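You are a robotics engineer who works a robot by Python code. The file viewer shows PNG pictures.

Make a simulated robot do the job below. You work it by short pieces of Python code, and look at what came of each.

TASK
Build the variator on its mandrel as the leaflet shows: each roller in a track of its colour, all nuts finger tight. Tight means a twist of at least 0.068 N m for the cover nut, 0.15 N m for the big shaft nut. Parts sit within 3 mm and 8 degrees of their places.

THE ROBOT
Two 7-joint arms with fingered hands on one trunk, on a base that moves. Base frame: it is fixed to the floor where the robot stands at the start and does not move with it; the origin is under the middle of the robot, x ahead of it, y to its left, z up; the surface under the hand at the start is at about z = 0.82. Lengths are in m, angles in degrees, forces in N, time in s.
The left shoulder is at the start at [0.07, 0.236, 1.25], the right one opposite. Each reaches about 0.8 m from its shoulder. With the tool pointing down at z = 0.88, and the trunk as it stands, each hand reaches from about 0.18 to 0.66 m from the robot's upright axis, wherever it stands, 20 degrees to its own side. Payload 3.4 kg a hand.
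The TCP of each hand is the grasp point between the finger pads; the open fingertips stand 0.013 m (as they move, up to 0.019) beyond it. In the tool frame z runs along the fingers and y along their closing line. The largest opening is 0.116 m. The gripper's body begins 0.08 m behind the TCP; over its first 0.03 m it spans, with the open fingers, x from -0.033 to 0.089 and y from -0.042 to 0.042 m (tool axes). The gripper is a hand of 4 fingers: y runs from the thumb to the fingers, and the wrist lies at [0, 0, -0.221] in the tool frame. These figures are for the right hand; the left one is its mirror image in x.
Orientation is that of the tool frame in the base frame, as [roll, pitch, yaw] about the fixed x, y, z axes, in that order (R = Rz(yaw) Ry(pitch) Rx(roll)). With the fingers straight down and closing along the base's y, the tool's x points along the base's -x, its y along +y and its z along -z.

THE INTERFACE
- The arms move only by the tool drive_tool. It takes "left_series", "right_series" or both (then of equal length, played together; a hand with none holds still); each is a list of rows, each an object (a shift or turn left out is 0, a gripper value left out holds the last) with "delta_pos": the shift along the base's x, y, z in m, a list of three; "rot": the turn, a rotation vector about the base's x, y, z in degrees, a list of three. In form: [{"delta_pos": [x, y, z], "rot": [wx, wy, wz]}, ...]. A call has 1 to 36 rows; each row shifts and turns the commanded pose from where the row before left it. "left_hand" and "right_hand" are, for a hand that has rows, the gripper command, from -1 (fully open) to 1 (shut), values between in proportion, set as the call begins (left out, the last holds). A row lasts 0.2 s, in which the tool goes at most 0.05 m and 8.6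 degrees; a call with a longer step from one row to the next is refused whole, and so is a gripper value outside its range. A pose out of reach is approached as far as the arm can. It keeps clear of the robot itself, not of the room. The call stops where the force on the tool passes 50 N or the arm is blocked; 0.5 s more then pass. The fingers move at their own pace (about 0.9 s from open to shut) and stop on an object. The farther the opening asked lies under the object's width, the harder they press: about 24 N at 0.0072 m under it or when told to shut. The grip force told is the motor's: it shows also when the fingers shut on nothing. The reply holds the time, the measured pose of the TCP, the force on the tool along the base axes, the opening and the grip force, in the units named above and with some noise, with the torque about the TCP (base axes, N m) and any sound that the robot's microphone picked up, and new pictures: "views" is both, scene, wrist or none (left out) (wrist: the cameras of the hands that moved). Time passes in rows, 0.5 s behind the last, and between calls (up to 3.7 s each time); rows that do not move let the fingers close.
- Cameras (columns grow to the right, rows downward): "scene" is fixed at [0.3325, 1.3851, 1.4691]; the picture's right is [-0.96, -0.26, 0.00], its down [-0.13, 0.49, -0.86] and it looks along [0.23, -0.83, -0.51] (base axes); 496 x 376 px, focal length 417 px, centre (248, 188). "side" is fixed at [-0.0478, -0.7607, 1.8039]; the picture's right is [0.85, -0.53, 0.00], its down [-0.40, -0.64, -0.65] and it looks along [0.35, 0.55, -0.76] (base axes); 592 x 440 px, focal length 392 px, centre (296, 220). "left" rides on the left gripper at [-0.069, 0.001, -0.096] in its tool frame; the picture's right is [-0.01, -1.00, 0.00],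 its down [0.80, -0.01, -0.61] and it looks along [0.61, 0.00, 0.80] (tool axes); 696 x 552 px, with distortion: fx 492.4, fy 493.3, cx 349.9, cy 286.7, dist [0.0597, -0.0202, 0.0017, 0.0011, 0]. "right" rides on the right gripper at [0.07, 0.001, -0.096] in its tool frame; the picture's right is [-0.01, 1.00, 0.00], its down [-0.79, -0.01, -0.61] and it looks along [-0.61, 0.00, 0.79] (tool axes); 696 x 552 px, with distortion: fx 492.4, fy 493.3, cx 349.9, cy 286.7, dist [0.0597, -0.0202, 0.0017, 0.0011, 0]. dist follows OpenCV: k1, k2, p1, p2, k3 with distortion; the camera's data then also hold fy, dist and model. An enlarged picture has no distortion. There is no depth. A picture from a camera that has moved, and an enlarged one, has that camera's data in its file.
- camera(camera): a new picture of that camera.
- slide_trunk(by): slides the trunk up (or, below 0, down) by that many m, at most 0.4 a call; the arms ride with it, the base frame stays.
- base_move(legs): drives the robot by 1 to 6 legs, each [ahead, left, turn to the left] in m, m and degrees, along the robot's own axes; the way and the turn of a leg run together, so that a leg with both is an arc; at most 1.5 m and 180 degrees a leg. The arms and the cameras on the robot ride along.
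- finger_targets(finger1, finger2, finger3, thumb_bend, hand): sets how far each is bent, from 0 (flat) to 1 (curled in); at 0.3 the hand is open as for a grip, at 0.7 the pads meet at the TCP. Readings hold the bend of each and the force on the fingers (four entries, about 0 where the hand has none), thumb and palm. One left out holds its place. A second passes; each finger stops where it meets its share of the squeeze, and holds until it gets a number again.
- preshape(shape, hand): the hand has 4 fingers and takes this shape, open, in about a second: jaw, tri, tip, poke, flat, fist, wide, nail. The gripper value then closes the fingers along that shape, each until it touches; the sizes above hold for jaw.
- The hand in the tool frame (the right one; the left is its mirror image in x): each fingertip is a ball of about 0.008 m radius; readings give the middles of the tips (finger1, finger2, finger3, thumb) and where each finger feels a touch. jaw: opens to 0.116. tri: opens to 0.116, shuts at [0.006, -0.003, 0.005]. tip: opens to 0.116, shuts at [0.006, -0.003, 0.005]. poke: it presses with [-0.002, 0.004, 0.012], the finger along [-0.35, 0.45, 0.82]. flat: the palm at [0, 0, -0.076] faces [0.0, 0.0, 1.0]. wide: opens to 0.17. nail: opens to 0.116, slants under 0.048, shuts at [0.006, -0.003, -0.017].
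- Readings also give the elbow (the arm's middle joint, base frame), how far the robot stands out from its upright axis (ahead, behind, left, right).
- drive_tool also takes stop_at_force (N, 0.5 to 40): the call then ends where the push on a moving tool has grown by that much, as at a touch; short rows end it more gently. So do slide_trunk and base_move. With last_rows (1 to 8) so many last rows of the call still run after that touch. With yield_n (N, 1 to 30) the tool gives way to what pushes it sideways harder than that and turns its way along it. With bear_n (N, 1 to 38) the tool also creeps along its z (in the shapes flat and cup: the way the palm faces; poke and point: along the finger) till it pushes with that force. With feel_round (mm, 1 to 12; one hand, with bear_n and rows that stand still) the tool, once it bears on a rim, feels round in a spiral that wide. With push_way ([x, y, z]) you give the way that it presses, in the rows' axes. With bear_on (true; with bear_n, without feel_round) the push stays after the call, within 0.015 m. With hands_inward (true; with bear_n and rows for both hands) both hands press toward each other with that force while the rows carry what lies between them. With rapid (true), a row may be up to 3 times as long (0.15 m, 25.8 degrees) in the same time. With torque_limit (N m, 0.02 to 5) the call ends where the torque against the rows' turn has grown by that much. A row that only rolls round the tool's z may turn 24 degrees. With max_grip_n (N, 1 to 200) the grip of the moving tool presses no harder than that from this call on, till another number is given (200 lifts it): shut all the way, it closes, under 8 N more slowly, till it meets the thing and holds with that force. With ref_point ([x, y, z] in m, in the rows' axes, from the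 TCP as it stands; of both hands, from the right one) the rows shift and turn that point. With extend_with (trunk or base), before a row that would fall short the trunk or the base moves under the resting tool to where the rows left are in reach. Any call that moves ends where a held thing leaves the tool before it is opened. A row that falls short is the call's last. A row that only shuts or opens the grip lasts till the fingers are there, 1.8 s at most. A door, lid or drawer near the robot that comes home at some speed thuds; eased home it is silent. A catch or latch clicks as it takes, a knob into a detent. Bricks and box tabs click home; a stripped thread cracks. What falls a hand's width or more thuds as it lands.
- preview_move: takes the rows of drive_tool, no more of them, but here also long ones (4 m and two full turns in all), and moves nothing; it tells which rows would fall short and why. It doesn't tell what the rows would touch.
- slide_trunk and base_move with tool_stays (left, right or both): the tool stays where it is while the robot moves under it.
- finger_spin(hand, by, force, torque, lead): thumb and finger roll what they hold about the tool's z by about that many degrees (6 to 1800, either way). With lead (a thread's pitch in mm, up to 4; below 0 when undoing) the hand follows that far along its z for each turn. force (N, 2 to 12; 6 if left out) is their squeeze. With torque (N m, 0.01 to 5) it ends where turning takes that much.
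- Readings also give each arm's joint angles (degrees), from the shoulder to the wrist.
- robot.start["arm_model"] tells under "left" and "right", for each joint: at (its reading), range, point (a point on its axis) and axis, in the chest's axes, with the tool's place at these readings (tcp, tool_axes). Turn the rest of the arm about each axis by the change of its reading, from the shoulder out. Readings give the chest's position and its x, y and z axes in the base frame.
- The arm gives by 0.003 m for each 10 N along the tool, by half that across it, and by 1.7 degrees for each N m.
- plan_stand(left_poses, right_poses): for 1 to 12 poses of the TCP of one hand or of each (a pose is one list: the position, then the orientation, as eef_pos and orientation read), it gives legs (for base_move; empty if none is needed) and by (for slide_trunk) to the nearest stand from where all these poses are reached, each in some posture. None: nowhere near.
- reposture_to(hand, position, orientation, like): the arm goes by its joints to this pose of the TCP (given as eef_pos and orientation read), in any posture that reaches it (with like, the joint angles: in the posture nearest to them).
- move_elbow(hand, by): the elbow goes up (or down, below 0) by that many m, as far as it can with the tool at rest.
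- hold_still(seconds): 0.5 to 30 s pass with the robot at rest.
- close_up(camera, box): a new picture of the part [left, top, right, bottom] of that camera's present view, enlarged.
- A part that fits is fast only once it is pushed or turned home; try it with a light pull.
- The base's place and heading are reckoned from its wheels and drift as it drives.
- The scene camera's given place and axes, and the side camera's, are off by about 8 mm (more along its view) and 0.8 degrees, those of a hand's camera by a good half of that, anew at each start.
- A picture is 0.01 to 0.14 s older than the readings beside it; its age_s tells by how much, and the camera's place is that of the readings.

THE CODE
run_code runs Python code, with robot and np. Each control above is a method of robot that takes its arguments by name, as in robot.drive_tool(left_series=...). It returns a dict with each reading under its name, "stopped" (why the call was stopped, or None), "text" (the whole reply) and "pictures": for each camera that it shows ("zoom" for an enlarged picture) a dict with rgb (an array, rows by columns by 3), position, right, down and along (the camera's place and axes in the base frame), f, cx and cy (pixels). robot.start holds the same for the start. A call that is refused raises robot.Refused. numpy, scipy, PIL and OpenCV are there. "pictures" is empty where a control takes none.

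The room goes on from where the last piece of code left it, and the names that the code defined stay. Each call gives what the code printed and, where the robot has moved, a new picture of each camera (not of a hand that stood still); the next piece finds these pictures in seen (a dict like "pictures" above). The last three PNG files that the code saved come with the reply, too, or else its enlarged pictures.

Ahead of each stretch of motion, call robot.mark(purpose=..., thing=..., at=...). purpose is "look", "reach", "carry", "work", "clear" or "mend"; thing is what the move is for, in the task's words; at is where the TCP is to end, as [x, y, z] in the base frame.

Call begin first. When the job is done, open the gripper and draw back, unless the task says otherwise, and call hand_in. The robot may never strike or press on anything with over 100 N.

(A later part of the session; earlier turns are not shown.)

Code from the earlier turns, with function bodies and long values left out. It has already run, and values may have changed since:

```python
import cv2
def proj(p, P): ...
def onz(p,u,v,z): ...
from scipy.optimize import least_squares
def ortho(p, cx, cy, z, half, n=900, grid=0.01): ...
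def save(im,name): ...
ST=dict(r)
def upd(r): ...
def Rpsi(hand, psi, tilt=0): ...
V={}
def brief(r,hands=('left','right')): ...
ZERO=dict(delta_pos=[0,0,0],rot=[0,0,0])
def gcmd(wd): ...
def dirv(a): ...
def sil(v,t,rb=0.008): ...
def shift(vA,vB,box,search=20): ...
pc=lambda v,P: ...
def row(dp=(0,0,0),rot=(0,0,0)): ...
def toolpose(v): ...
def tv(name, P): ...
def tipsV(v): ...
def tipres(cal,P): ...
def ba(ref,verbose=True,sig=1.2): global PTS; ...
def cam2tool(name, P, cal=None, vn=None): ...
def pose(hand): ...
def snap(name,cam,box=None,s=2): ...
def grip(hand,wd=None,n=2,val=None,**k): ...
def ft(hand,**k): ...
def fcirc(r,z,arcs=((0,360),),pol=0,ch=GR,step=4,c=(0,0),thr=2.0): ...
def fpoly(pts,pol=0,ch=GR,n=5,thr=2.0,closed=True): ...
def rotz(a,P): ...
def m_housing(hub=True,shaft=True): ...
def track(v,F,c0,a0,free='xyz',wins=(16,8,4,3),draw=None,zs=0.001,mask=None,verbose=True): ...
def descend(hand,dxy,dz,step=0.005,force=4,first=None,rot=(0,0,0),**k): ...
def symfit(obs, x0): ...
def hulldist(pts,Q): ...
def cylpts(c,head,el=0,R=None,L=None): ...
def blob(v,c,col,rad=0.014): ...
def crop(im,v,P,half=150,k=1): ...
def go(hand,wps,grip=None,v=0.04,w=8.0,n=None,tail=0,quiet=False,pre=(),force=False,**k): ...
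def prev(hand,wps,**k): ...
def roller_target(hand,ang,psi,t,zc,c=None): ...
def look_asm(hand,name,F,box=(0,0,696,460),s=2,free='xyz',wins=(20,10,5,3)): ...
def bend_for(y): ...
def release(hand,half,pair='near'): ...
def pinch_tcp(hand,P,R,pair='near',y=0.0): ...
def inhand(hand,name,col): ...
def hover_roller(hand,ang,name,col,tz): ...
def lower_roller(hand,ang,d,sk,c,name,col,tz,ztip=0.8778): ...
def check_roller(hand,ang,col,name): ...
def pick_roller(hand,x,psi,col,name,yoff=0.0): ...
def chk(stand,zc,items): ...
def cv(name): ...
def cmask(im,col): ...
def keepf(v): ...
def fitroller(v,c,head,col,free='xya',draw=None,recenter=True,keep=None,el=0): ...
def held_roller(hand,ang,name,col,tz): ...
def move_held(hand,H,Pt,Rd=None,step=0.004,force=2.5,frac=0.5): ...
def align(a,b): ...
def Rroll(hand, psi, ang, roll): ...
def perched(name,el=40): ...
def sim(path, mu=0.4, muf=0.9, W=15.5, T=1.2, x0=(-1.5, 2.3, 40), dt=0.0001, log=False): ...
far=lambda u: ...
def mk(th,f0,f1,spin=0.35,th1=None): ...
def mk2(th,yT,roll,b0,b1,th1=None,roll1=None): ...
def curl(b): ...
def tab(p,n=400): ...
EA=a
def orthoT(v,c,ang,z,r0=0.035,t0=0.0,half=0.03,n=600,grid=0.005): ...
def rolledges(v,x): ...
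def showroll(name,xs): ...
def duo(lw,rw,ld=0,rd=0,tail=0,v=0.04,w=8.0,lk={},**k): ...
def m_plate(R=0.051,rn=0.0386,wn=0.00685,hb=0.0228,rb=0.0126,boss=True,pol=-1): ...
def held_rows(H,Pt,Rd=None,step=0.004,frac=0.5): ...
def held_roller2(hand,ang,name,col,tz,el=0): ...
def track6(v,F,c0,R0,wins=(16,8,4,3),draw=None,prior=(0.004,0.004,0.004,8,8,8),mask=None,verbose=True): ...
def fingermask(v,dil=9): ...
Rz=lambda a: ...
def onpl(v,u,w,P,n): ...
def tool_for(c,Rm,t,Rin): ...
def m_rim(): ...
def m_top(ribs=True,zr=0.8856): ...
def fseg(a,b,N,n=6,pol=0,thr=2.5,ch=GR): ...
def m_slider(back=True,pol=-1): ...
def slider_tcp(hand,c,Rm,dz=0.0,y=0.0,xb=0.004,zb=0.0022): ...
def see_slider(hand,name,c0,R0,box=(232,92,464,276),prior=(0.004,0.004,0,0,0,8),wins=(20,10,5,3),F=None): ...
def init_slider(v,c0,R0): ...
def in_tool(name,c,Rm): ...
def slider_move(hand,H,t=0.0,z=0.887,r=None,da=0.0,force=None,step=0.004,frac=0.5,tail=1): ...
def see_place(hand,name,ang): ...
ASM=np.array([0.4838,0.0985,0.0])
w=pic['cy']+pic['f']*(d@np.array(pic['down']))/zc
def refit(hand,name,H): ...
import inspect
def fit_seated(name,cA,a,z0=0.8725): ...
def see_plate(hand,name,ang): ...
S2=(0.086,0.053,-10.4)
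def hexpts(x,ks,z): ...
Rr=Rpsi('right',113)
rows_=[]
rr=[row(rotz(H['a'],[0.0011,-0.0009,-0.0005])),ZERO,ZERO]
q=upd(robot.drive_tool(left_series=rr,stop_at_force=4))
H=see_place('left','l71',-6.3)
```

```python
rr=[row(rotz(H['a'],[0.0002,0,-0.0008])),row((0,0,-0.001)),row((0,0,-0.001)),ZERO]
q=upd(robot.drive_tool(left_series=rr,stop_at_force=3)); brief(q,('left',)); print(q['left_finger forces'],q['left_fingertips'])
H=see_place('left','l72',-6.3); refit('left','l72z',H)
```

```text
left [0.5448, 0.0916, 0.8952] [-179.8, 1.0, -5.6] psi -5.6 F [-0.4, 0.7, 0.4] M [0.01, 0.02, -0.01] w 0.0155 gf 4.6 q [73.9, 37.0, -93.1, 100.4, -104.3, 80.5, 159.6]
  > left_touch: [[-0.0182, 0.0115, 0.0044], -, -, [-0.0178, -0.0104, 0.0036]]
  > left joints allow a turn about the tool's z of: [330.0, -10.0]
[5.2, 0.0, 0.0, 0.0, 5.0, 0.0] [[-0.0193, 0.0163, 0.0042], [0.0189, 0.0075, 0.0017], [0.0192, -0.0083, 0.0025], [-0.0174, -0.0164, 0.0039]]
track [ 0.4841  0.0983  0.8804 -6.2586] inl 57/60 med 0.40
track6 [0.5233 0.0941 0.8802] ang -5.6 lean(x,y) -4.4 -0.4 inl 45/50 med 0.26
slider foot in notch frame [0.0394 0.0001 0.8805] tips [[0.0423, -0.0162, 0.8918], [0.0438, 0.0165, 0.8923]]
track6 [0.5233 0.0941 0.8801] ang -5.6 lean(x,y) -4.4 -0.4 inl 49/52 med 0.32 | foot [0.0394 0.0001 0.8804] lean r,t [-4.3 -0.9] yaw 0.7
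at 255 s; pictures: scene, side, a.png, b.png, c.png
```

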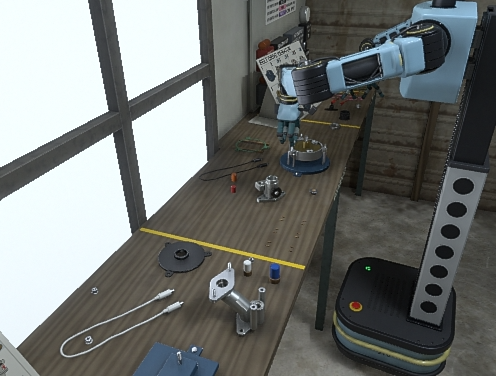

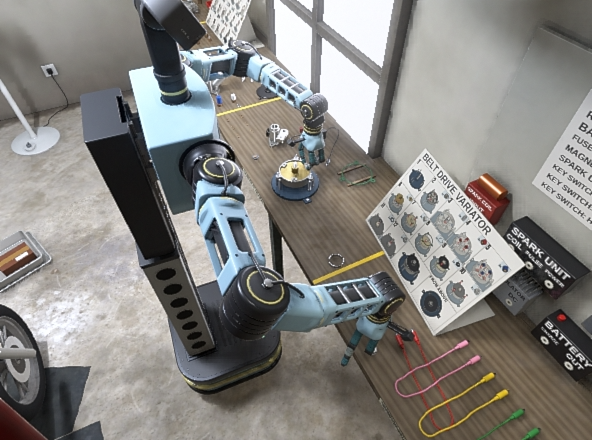

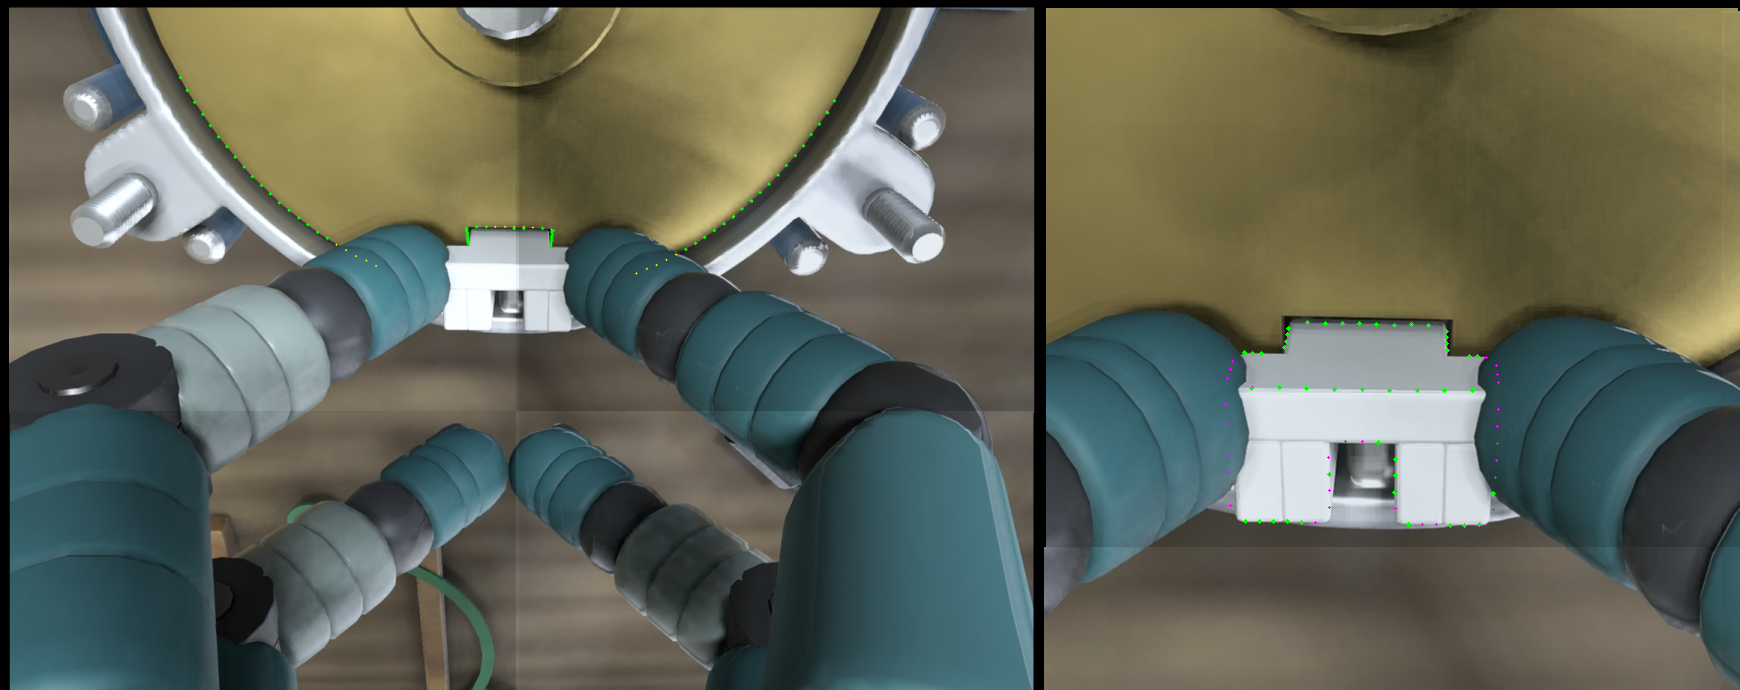

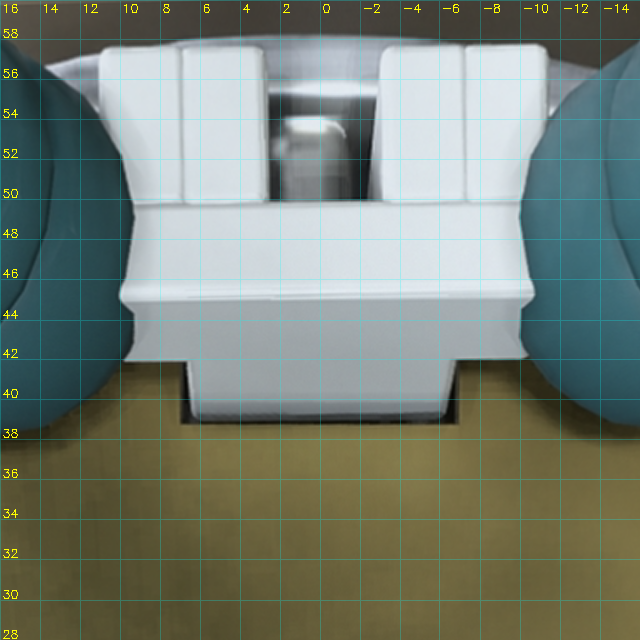

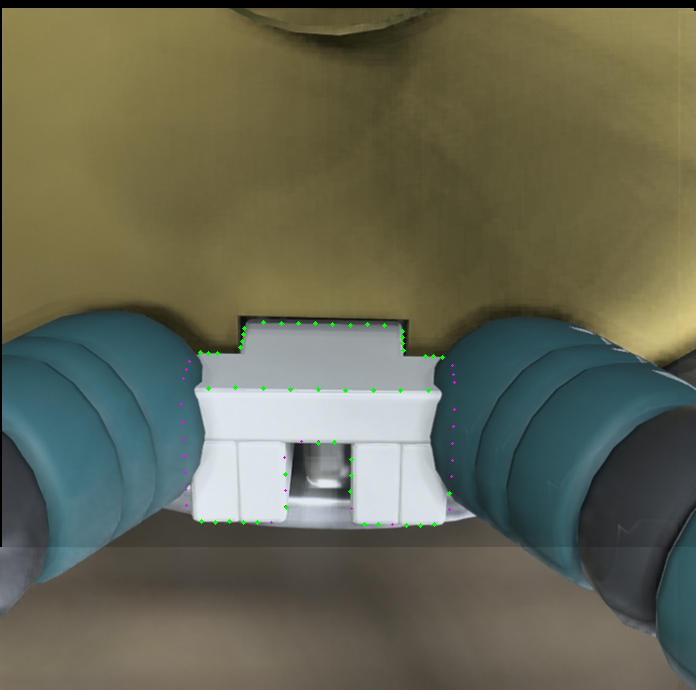

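```python
q=upd(robot.drive_tool(left_series=[row(rotz(H['a'],[-0.0003,0,-0.001]))],stop_at_force=3)); brief(q,('left',))
robot.mark(purpose='clear',thing='white slider 2',at=[0.5445,0.092,0.895])
q=upd(robot.drive_tool(left_series=[ZERO],left_hand=gcmd(0.0215))); brief(q,('left',)); print(q['left_finger forces'],q['left_fingertips'])
c,a,iw=see_plate('left','l73',-6.3); snap('l73z','left',[232,46,464,276],s=3); save(fit_seated('l73z',c,a),'a.png')
```

```text
left [0.5441, 0.0923, 0.8942] [-179.7, 1.1, -5.6] psi -5.6 F [-0.2, 1.3, 0.7] M [-0.01, 0.02, -0.05] w 0.016 gf 2.9 q [73.8, 37.0, -93.2, 100.3, -104.4, 80.3, 159.6]
  > left_touch: [[-0.0167, 0.0115, 0.0049], -, -, [-0.0181, -0.0101, 0.004]]
  > left joints allow a turn about the tool's z of: [330.0, -10.0]
left [0.544, 0.0924, 0.894] [-179.7, 1.0, -5.6] psi -5.6 F [-1.2, 1.5, 0.8] M [0.04, 0.04, 0.01] w 0.0206 gf 0.1 q [73.8, 37.0, -93.2, 100.3, -104.5, 80.3, 159.6]
  > left_touch: [[-0.014, 0.0225, 0.0088], -, -, [-0.012, -0.0203, 0.0082]]
  > left joints allow a turn about the tool's z of: [330.0, -10.0]
[1.8, 0.1, 0.1, 0.1, 0.5, 0.0] [[-0.0192, 0.0169, 0.0041], [0.0192, 0.0133, 0.0025], [0.0184, -0.0126, 0.0027], [-0.0187, -0.0191, 0.0041]]
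track [  0.4842   0.0988   0.8802 -10.4824] inl 40/43 med 0.27
track6 [0.5232 0.091  0.8725] ang -6.2 lean(x,y) -3.0 0.3 inl 28/30 med 0.33 | foot [ 0.0398 -0.0006  0.873 ] lean r,t [-3.  -0.2] yaw 4.3
at 257 s; pictures: scene, left, side, a.png
```

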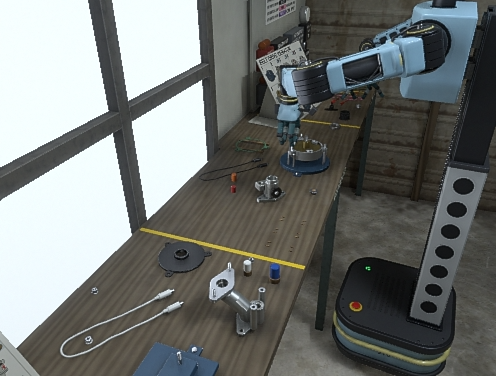

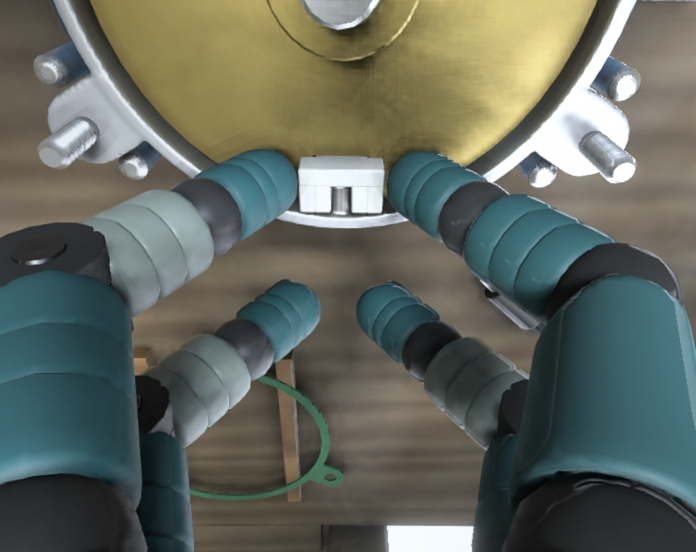

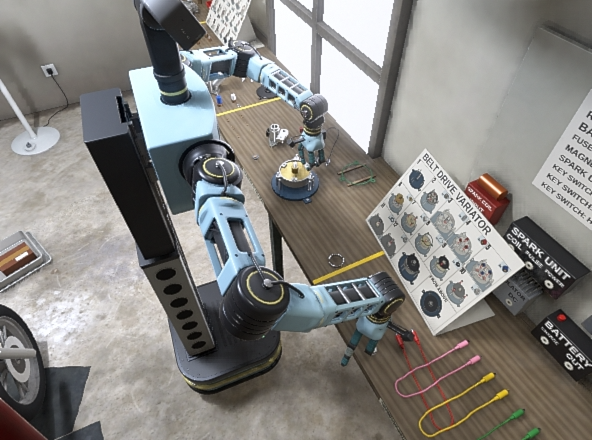

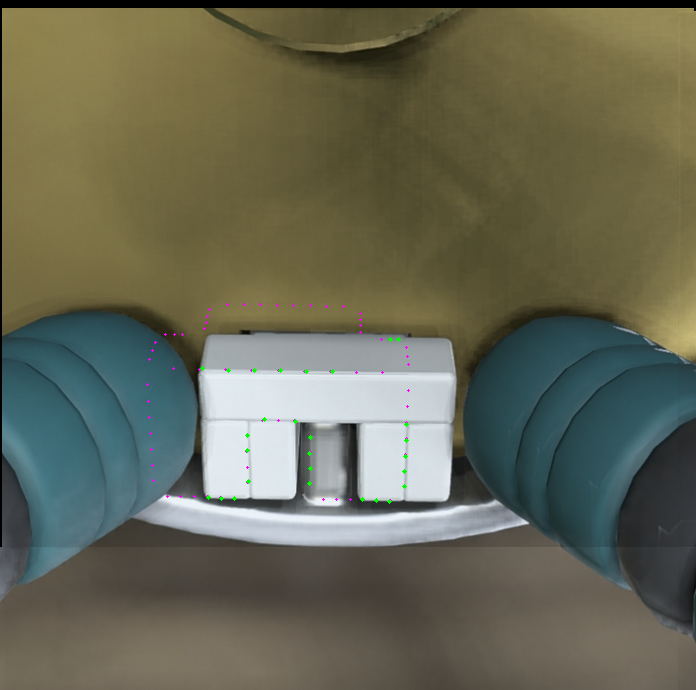

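```python
fit_seated('l73z',c,-6.3)
snap('l73g','left',[60,330,420,552],s=3)
v=cv('l65g'); v2=cv('l73g')
save(np.hstack([ortho(v,0.72,0.02,0.8295,0.11,n=800,grid=0.01),ortho(cv('r38'),0.72,0.02,0.8295,0.11,n=800,grid=0.01)]),'a.png')
snap('sdG','side',[320,130,400,200],s=6); snap('scG','scene',[200,110,290,180],s=6)
save(np.hstack([cv2.resize(V[k]['rgb'],None,fx=1.7,fy=1.7,interpolation=cv2.INTER_CUBIC) for k in ('sdG','scG')]),'b.png')
snap('r71','right',[290,50,464,188],s=4); save(V['r71']['rgb'],'c.png')
```

```text
track6 [0.525  0.0949 0.871 ] ang -5.7 lean(x,y) -5.4 -0.3 inl 51/55 med 0.63 | foot [0.041  0.0005 0.8715] lean r,t [-5.3 -0.9] yaw 0.6
at 257 s; pictures: a.png, b.png, c.png
```

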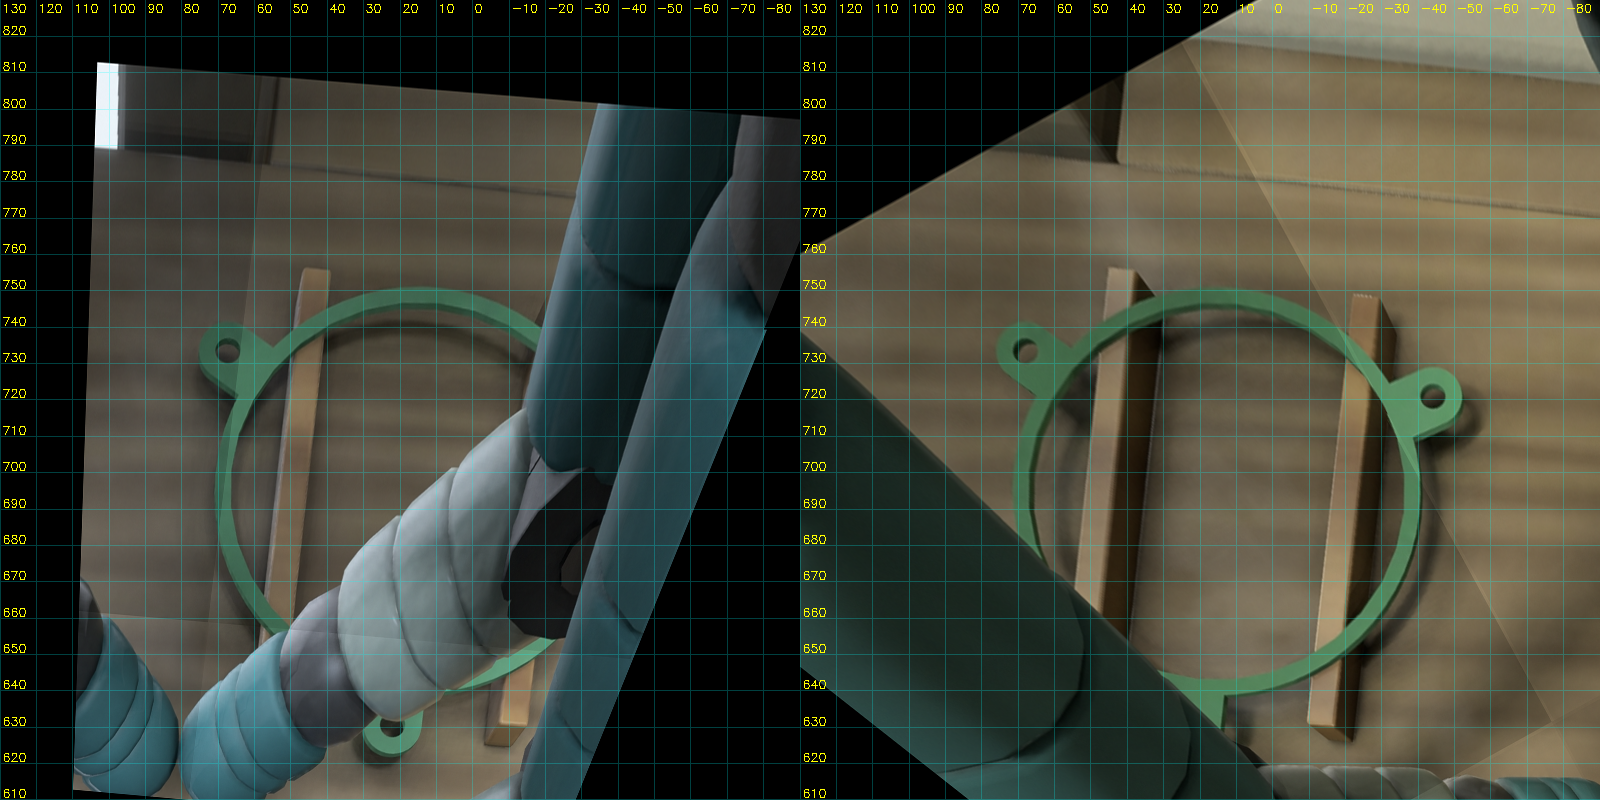

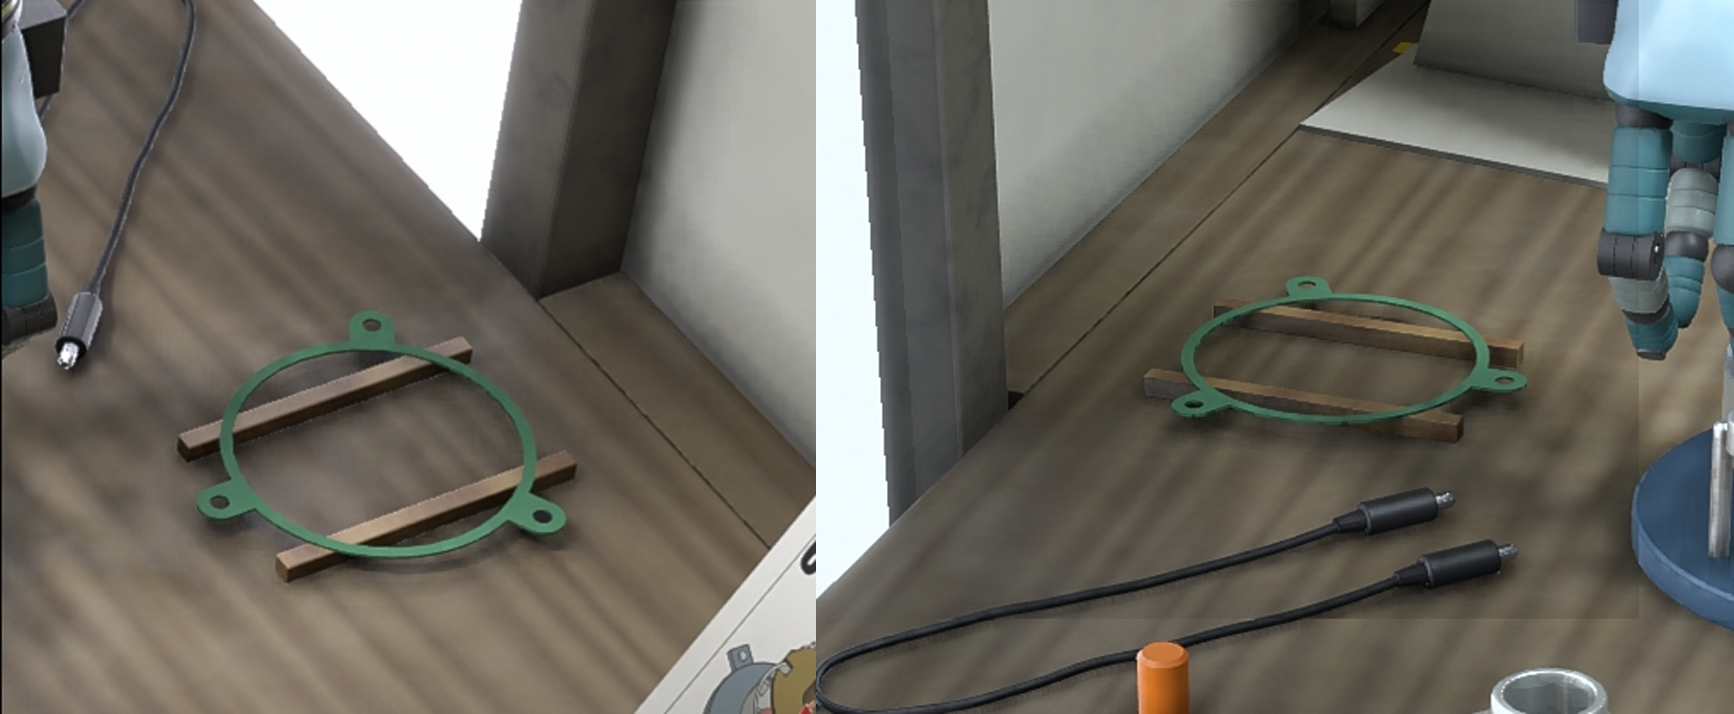

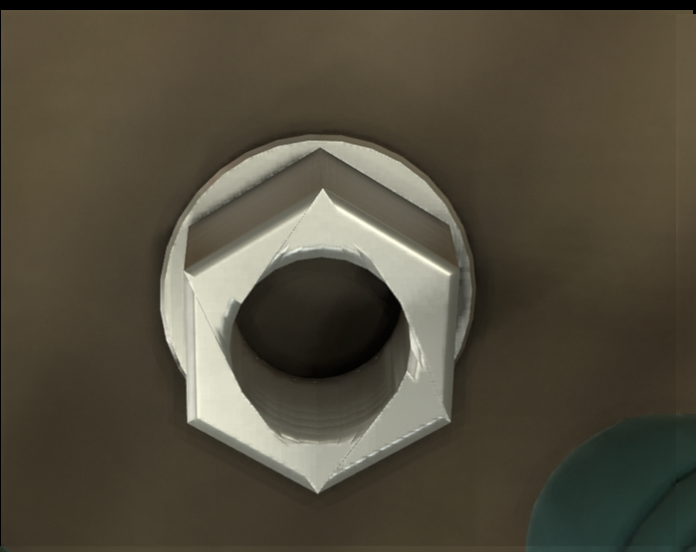

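```python
def m_hex(Rc,h,fl=None,hf=0.0012,bore=None,thr=3):
    F=[]
    for k in range(6):
        a=Rc*dirv(60*k)+[0,0,h]; b=Rc*dirv(60*k+60)+[0,0,h]; F.append(fseg(a,b,dirv(60*k+30),n=6,pol=-1,thr=thr))
    if bore: F.append(fcirc(bore,h,step=15,pol=1,thr=thr))
    return F
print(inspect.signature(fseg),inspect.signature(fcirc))
v=cv('r71'); top=np.array([[323,189],[457,269],[450,420],[317,493],[189,421],[185,273]],float); bot=np.array([[320,148],[450,228],[189,228]],float); sg=-1
def res(x): return np.r_[(proj(v,hexpts(x,range(6),0.8205+x[4]))-top).ravel(),(proj(v,hexpts(x,[0,1,5],0.8205+x[5]))-bot).ravel(),(x[5]-0.0012)*1e5]
best=min((least_squares(res,[0.325,-0.521,0.0105,a0,0.011,0.0012],x_scale=[1e-3,1e-3,1e-3,1,1e-3,1e-3]) for a0 in range(0,360,60)),key=lambda s:s.cost); print(best.x.round(4),best.cost)
BN=np.r_[best.x[:2],0.8205]
robot.mark(purpose='reach',thing='big flange nut',at=[0.318,-0.503,0.845])
r=upd(robot.preshape(shape='nail',hand='right')); brief(r,('right',)); print(r['right_fingertips'])
pl,_=pose('left'); Pr=pinch_tcp('right',BN+[0,0,0.030],Rr)
r=duo([(pl+[0,0,0.012],None),(pl+[0,0,0.05],None)],[(Pr,Rr)],v=0.02,tail=1,right_hand=gcmd(0.034)); print(r['right_fingertips'],r['right_bend'])
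```

```text
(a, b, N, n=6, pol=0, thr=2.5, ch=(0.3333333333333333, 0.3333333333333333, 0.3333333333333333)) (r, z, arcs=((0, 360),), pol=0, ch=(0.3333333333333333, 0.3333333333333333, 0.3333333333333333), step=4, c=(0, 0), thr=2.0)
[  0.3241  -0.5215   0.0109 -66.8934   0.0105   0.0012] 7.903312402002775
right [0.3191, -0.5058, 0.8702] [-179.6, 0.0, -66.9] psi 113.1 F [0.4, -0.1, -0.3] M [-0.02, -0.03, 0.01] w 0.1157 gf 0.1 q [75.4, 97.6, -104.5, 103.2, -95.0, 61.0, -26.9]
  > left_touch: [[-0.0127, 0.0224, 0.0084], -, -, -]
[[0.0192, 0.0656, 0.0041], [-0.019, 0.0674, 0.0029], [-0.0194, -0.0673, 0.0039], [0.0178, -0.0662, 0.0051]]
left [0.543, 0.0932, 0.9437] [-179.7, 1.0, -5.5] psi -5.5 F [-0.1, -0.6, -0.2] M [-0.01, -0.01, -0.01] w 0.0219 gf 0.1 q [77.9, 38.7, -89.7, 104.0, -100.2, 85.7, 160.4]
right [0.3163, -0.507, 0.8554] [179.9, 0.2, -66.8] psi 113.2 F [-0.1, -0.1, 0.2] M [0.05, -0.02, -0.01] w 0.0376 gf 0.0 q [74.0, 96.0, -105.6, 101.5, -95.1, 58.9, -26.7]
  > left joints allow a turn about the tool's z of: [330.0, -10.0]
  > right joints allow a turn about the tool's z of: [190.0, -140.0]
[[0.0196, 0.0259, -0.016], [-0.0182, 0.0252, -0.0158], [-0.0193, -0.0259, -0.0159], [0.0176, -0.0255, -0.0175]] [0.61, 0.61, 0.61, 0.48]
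at 260 s; pictures: scene, right, left, side
```

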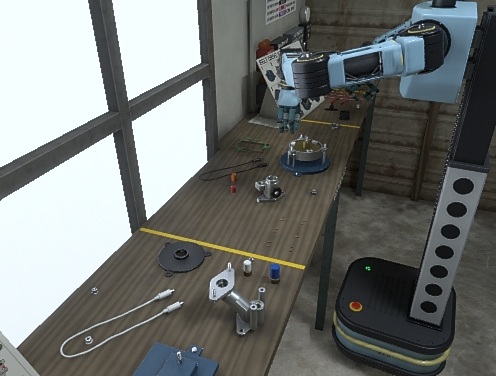

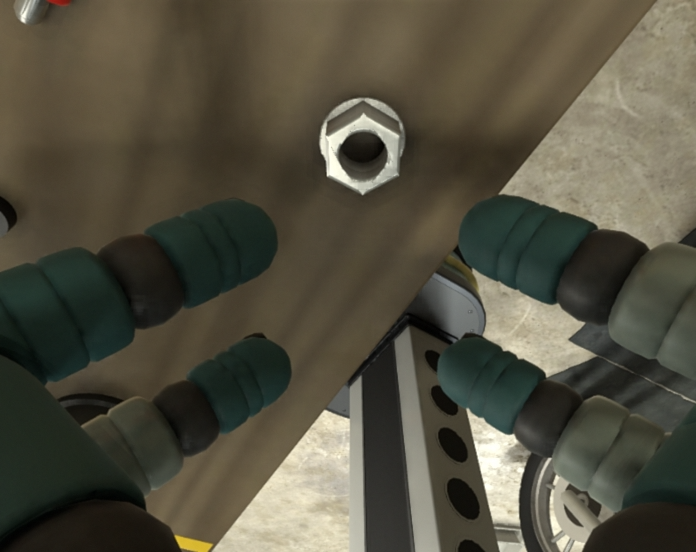

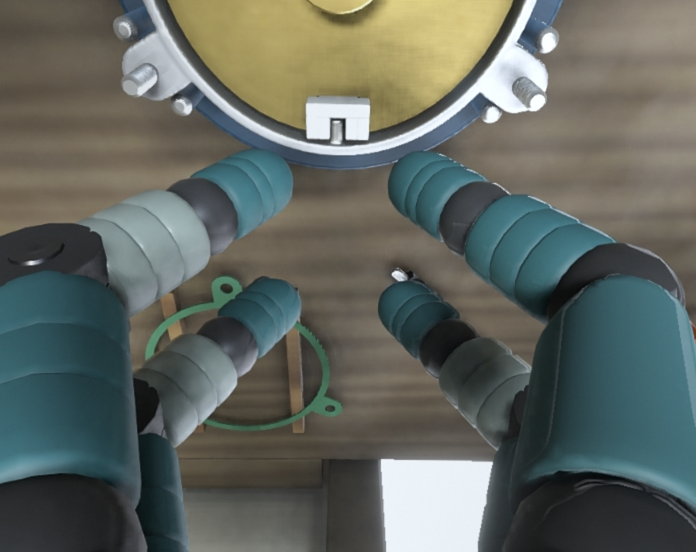

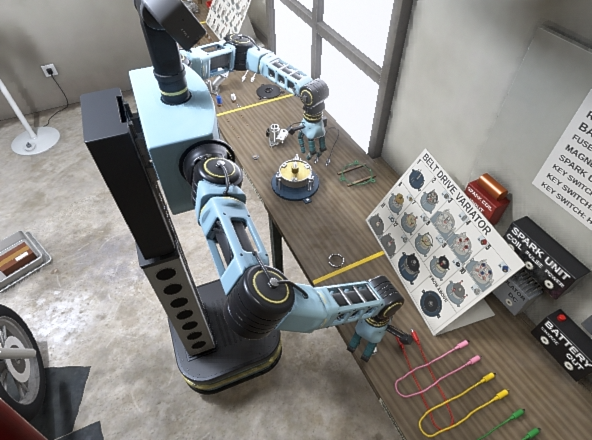

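```python
def look(cam,P,half=25,k=2.5,name=None):
    b=robot.camera(camera=cam)['pictures'][cam]; u=proj(b,np.array(P,float)[None])[0]; nm=name or cam+'_t'
    snap(nm,cam,[int(u[0])-half,int(u[1])-half,int(u[0])+half,int(u[1])+half],s=6); return cv2.resize(V[nm]['rgb'],None,fx=k,fy=k,interpolation=cv2.INTER_CUBIC)
save(np.hstack([look('scene',ASM+[0,0,0.885],25),look('side',ASM+[0,0,0.885],25)]),'a.png')
save(look('side',[0.32,-0.51,0.86],30),'b.png')
snap('l74z','left',[262,20,436,158],s=4); c,a,iw=see_plate('left','l74',-6.3); im=fit_seated('l74z',c,-6.3); snap('r72','right',[250,70,482,254],s=3); save(np.hstack([im,V['r72']['rgb']]),'c.png')
```

```text
track [  0.4835   0.0988   0.8807 -10.8886] inl 53/56 med 0.22
track6 [0.5232 0.0947 0.8709] ang -6.1 lean(x,y) -1.6 -0.9 inl 41/48 med 0.43 | foot [0.0399 0.0003 0.8709] lean r,t [-1.5 -1.1] yaw 0.2
at 260 s; pictures: a.png, b.png, c.png
```

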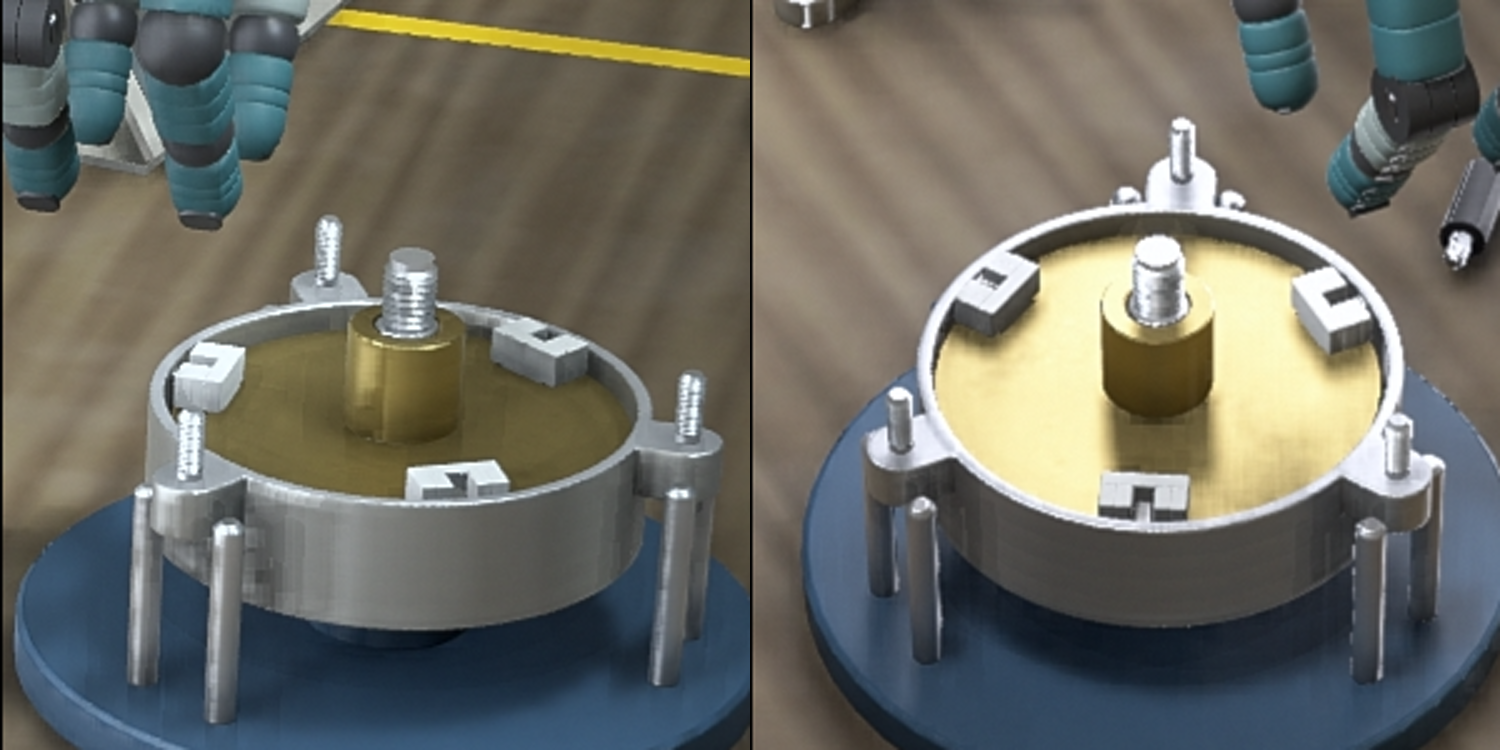

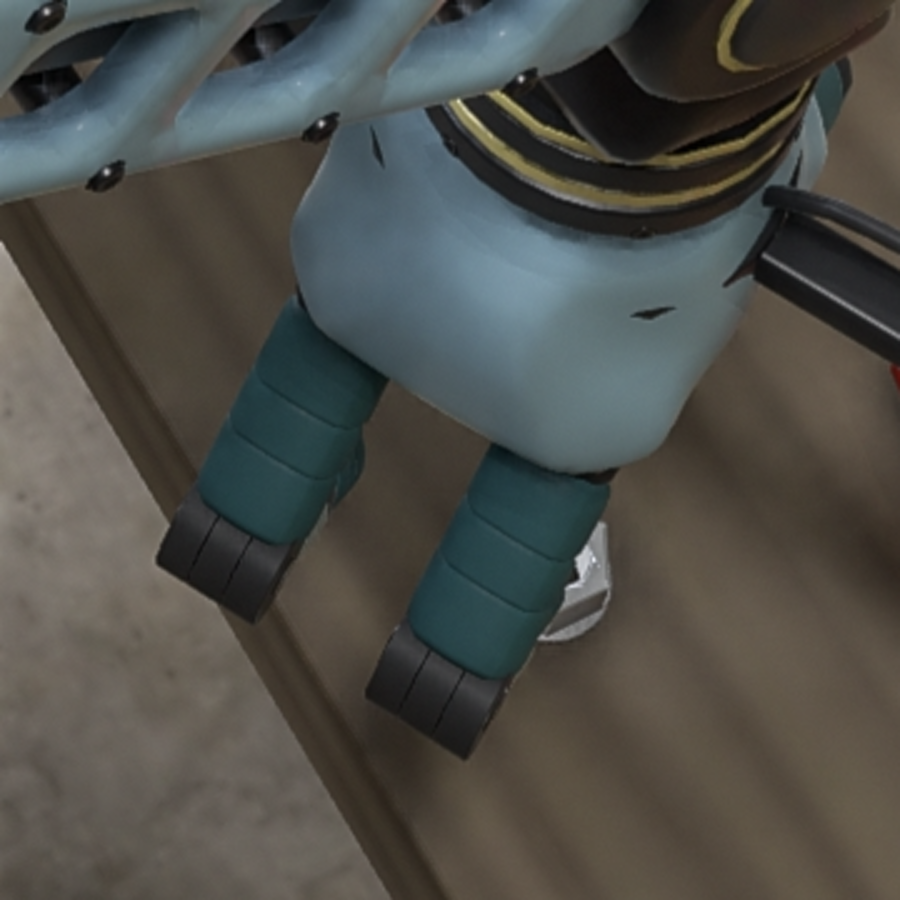

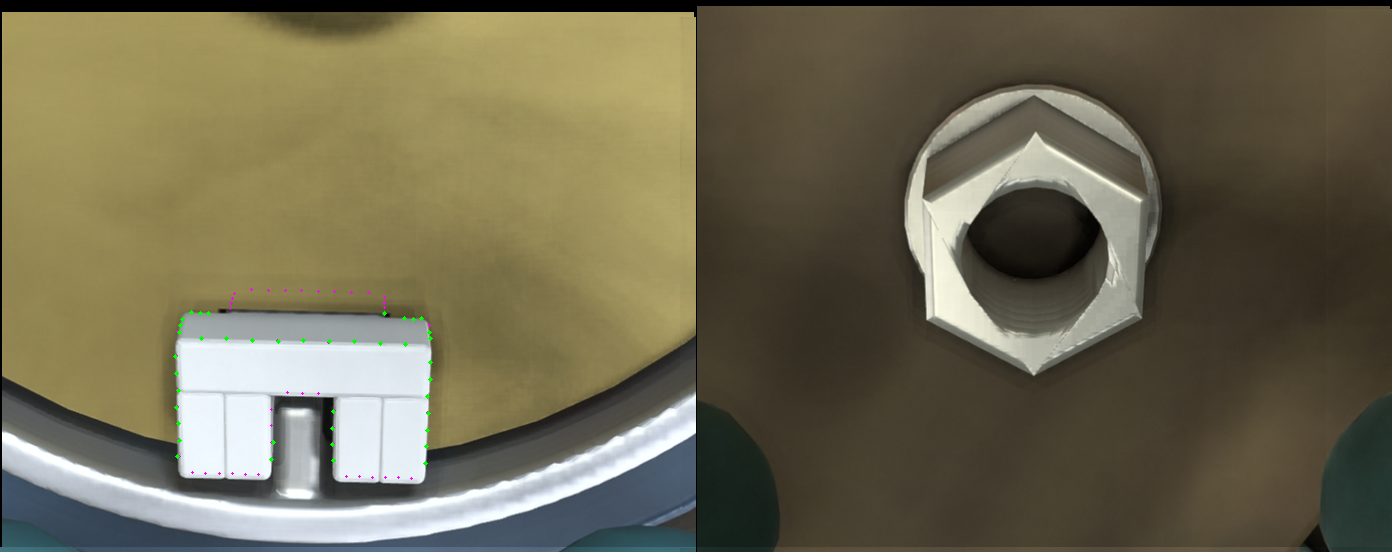

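```python
FBN=m_hex(0.0109,0.0105)+[fcirc(0.0118,0.0012,pol=-1,step=10,thr=3)]
v=cv('r72'); im=v['rgb'].copy(); cN,aN=track(v,FBN,BN,-66.9,free='xya',wins=(20,8,4,3),draw=im); save(im,'a.png')
T=tipsV(V['r72']); print(T.round(4)); mid=(T[0]+T[3])/2; print('nut - tips mid',(cN-mid).round(4))
snap('r72w','right',[0,0,696,552],s=1); w=cv('r72w'); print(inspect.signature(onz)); print(onz(w,(655,0),0.8205),onz(w,(215,552),0.8205))
```

```text
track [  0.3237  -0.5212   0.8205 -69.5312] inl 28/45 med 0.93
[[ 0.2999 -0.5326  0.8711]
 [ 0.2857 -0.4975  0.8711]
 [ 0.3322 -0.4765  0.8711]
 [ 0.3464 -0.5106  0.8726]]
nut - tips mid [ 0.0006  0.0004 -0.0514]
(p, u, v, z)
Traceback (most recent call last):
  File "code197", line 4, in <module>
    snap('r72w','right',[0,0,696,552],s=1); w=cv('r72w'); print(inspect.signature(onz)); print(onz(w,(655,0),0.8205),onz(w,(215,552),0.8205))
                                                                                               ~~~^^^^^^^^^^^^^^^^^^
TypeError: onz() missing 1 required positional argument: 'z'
at 260 s; pictures: a.png
```

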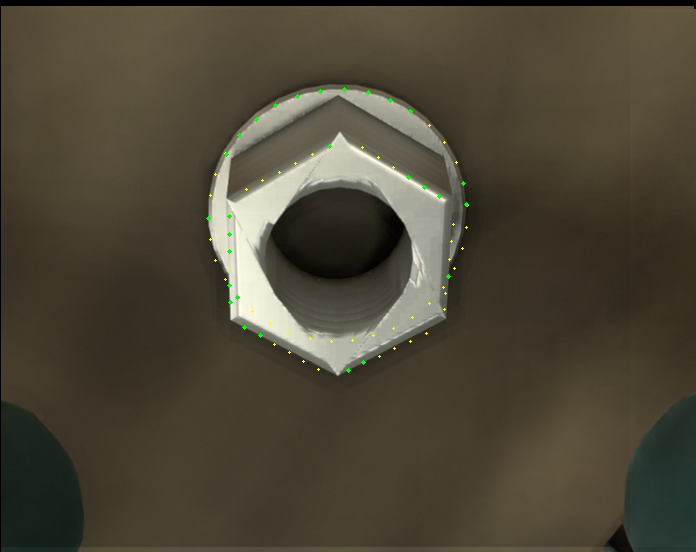

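```python
print(onz(w,655,0,0.8205),onz(w,215,552,0.8205))
G0=np.array([0.6948,0.0150,0.8295])
for zc in (1.25,1.19,1.15,1.11):
    chk(S2,zc,[('hover','left',[0.6948,0.015,0.95],263.7),('gasket','left',[0.6948,0.015,0.8355],263.7),('asm','left',[0.484,0.099,0.895],264),('asmhi','left',[0.484,0.099,0.95],264)])
print(ST['text'])
```

```text
[ 0.2746 -0.5786  0.8205] [ 0.305  -0.2626  0.8205]
(0.086, 0.053, -10.4) 1.25
  hover     l e0.0 [ 83.   3. -95.  38. -90.  82.  39.] margin 26 j2
  gasket    l e7.9 [ 71. -10. -97.  11. -91.  69.  27.] margin 9 j4
  asm       l e0.0 [  69.   42.  -92.  115. -111.   82.   79.] margin 29 j4
  asmhi     l e0.0 [  85.   43. -100.  119. -100.   80.   81.] margin 25 j4
(0.086, 0.053, -10.4) 1.19
  hover     l e0.0 [ 90.   5. -95.  42. -86.  86.  41.] margin 28 j2
  gasket    l e0.0 [ 76.  -2. -92.  27. -95.  77.  34.] margin 21 j2
  asm       l e0.0 [ 86.  43. -99. 119. -99.  81.  81.] margin 25 j4
  asmhi     l e0.0 [ 95.  44. -99. 121. -89.  83.  81.] margin 23 j4
(0.086, 0.053, -10.4) 1.15
  hover     l e0.0 [ 95.   5. -96.  42. -82.  90.  41.] margin 25 j6
  gasket    l e0.0 [ 81.   2. -94.  36. -92.  81.  38.] margin 25 j2
  asm       l e0.0 [ 92.  44. -99. 121. -92.  83.  81.] margin 23 j4
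  asmhi     l e0.0 [ 98.  44. -94. 121. -85.  88.  81.] margin 23 j4
(0.086, 0.053, -10.4) 1.11
  hover     l e0.0 [ 98.   4. -95.  40. -82.  94.  40.] margin 21 j6
  gasket    l e0.0 [ 86.   4. -96.  41. -88.  83.  40.] margin 27 j2
  asm       l e0.0 [ 101.   44. -100.  121.  -85.   84.   81.] margin 23 j4
  asmhi     l e0.0 [ 111.   44. -101.  120.  -75.   86.   79.] margin 24 j4
t: 259.6
left_eef_pos: [0.543, 0.0932, 0.9437]
left_orientation: [-179.7, 1.0, -5.5]
left_contact_force: [-0.1, -0.6, -0.2]
left_moment: [-0.01, -0.01, -0.01]
left_width: 0.0219
left_gripper_force: 0.1
left_shape: tip
left_bend: [0.63, 0.63, 0.63, 0.62]
left_finger forces: [0.1, 0.0, 0.1, 0.1, 0.0, 0.0]
left_fingertips: [[-0.0183, 0.0187, 0.0043], [0.019, 0.0191, 0.005], [0.0185, -0.0176, 0.0053], [-0.0187, -0.0191, 0.0041]]
left_joint angles: [77.9, 38.7, -89.7, 104.0, -100.2, 85.7, 160.4]
left_elbow: [0.4453, 0.3807, 1.1957]
right_eef_pos: [0.3163, -0.507, 0.8554]
right_orientation: [179.9, 0.2, -66.8]
right_contact_force: [-0.1, -0.1, 0.2]
right_moment: [0.05, -0.02, -0.01]
right_width: 0.0376
right_gripper_force: 0.0
right_shape: nail
right_bend: [0.61, 0.61, 0.61, 0.48]
right_finger forces: [0.0, 0.0, 0.0, 0.1, 0.0, 0.0]
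right_fingertips: [[0.0196, 0.0259, -0.016], [-0.0182, 0.0252, -0.0158], [-0.0193, -0.0259, -0.0159], [0.0176, -0.0255, -0.0175]]
right_joint angles: [74.0, 96.0, -105.6, 101.5, -95.1, 58.9, -26.7]
right_elbow: [0.0564, -0.4593, 1.2385]
left joints allow a turn about the tool's z of: [330.0, -10.0]
right joints allow a turn about the tool's z of: [190.0, -140.0]
trunk travel left (down, up): [-0.751, 0.189]
robot x, y, heading: [0.0863, 0.0526, -10.4]
stands out: [0.496, 0.263, 0.445, 0.596]
chest position: [0.0878, 0.0531, 1.2453]
chest axes: [[0.9839, -0.1787, -0.0021], [0.1787, 0.9839, 0.0011], [0.0019, -0.0015, 1.0]]
at 260 s; pictures: none, as the robot has not moved
```

```python
robot.mark(purpose='reach',thing='green gasket',at=[0.6948,0.015,0.95])
pr,Rr0=pose('right'); pl,_=pose('left')
r=duo([([0.62,0.055,0.955],Rpsi('left',310)),([0.6948,0.015,0.95],Rpsi('left',263.7))],[(pr+[0.0006,0.0004,-0.038],Rpsi('right',113.1))],tail=1,left_hand=-1)
print(r['right_fingertips'],r['left_fingertips'])
snap('r73','right',[250,110,482,294],s=3); v=cv('r73'); im=v['rgb'].copy(); cN,aN=track(v,FBN,cN,-66.9,free='xy',wins=(20,8,4,3),draw=im,mask=fingermask(v,5)); save(im,'a.png')
T=tipsV(V['r73']); mid=(T[0]+T[3])/2; print('nut - tips mid',(cN-mid).round(4))
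```

```text
left [0.6951, 0.0122, 0.9479] [180.0, 0.3, -96.6] psi -96.6 F [0.3, 0.1, -0.1] M [0.01, -0.01, 0.0] w 0.1159 gf 0.0 q [82.0, 2.4, -89.4, 37.2, -95.3, 83.9, 38.9]
right [0.3185, -0.5075, 0.8176] [-179.7, -0.3, -66.9] psi 113.1 F [-0.1, 0.8, 0.5] M [0.0, 0.02, 0.0] w 0.0333 gf 0.0 q [70.1, 91.4, -108.4, 97.3, -95.5, 51.5, -25.6]
  > left joints allow a turn about the tool's z of: [210.0, -130.0]
  > right joints allow a turn about the tool's z of: [190.0, -140.0]
[[0.0184, 0.0241, -0.017], [-0.019, 0.0244, -0.0167], [-0.0189, -0.025, -0.0163], [0.0179, -0.0236, -0.0165]] [[-0.0188, 0.0661, 0.0052], [0.0188, 0.0663, 0.0047], [0.0194, -0.0658, 0.0046], [-0.0182, -0.0664, 0.0054]]
track [  0.324   -0.5214   0.8205 -66.9   ] inl 34/56 med 1.00
nut - tips mid [-0.0007 -0.0001 -0.0139]
at 264 s; pictures: scene, right, left, side, a.png
```

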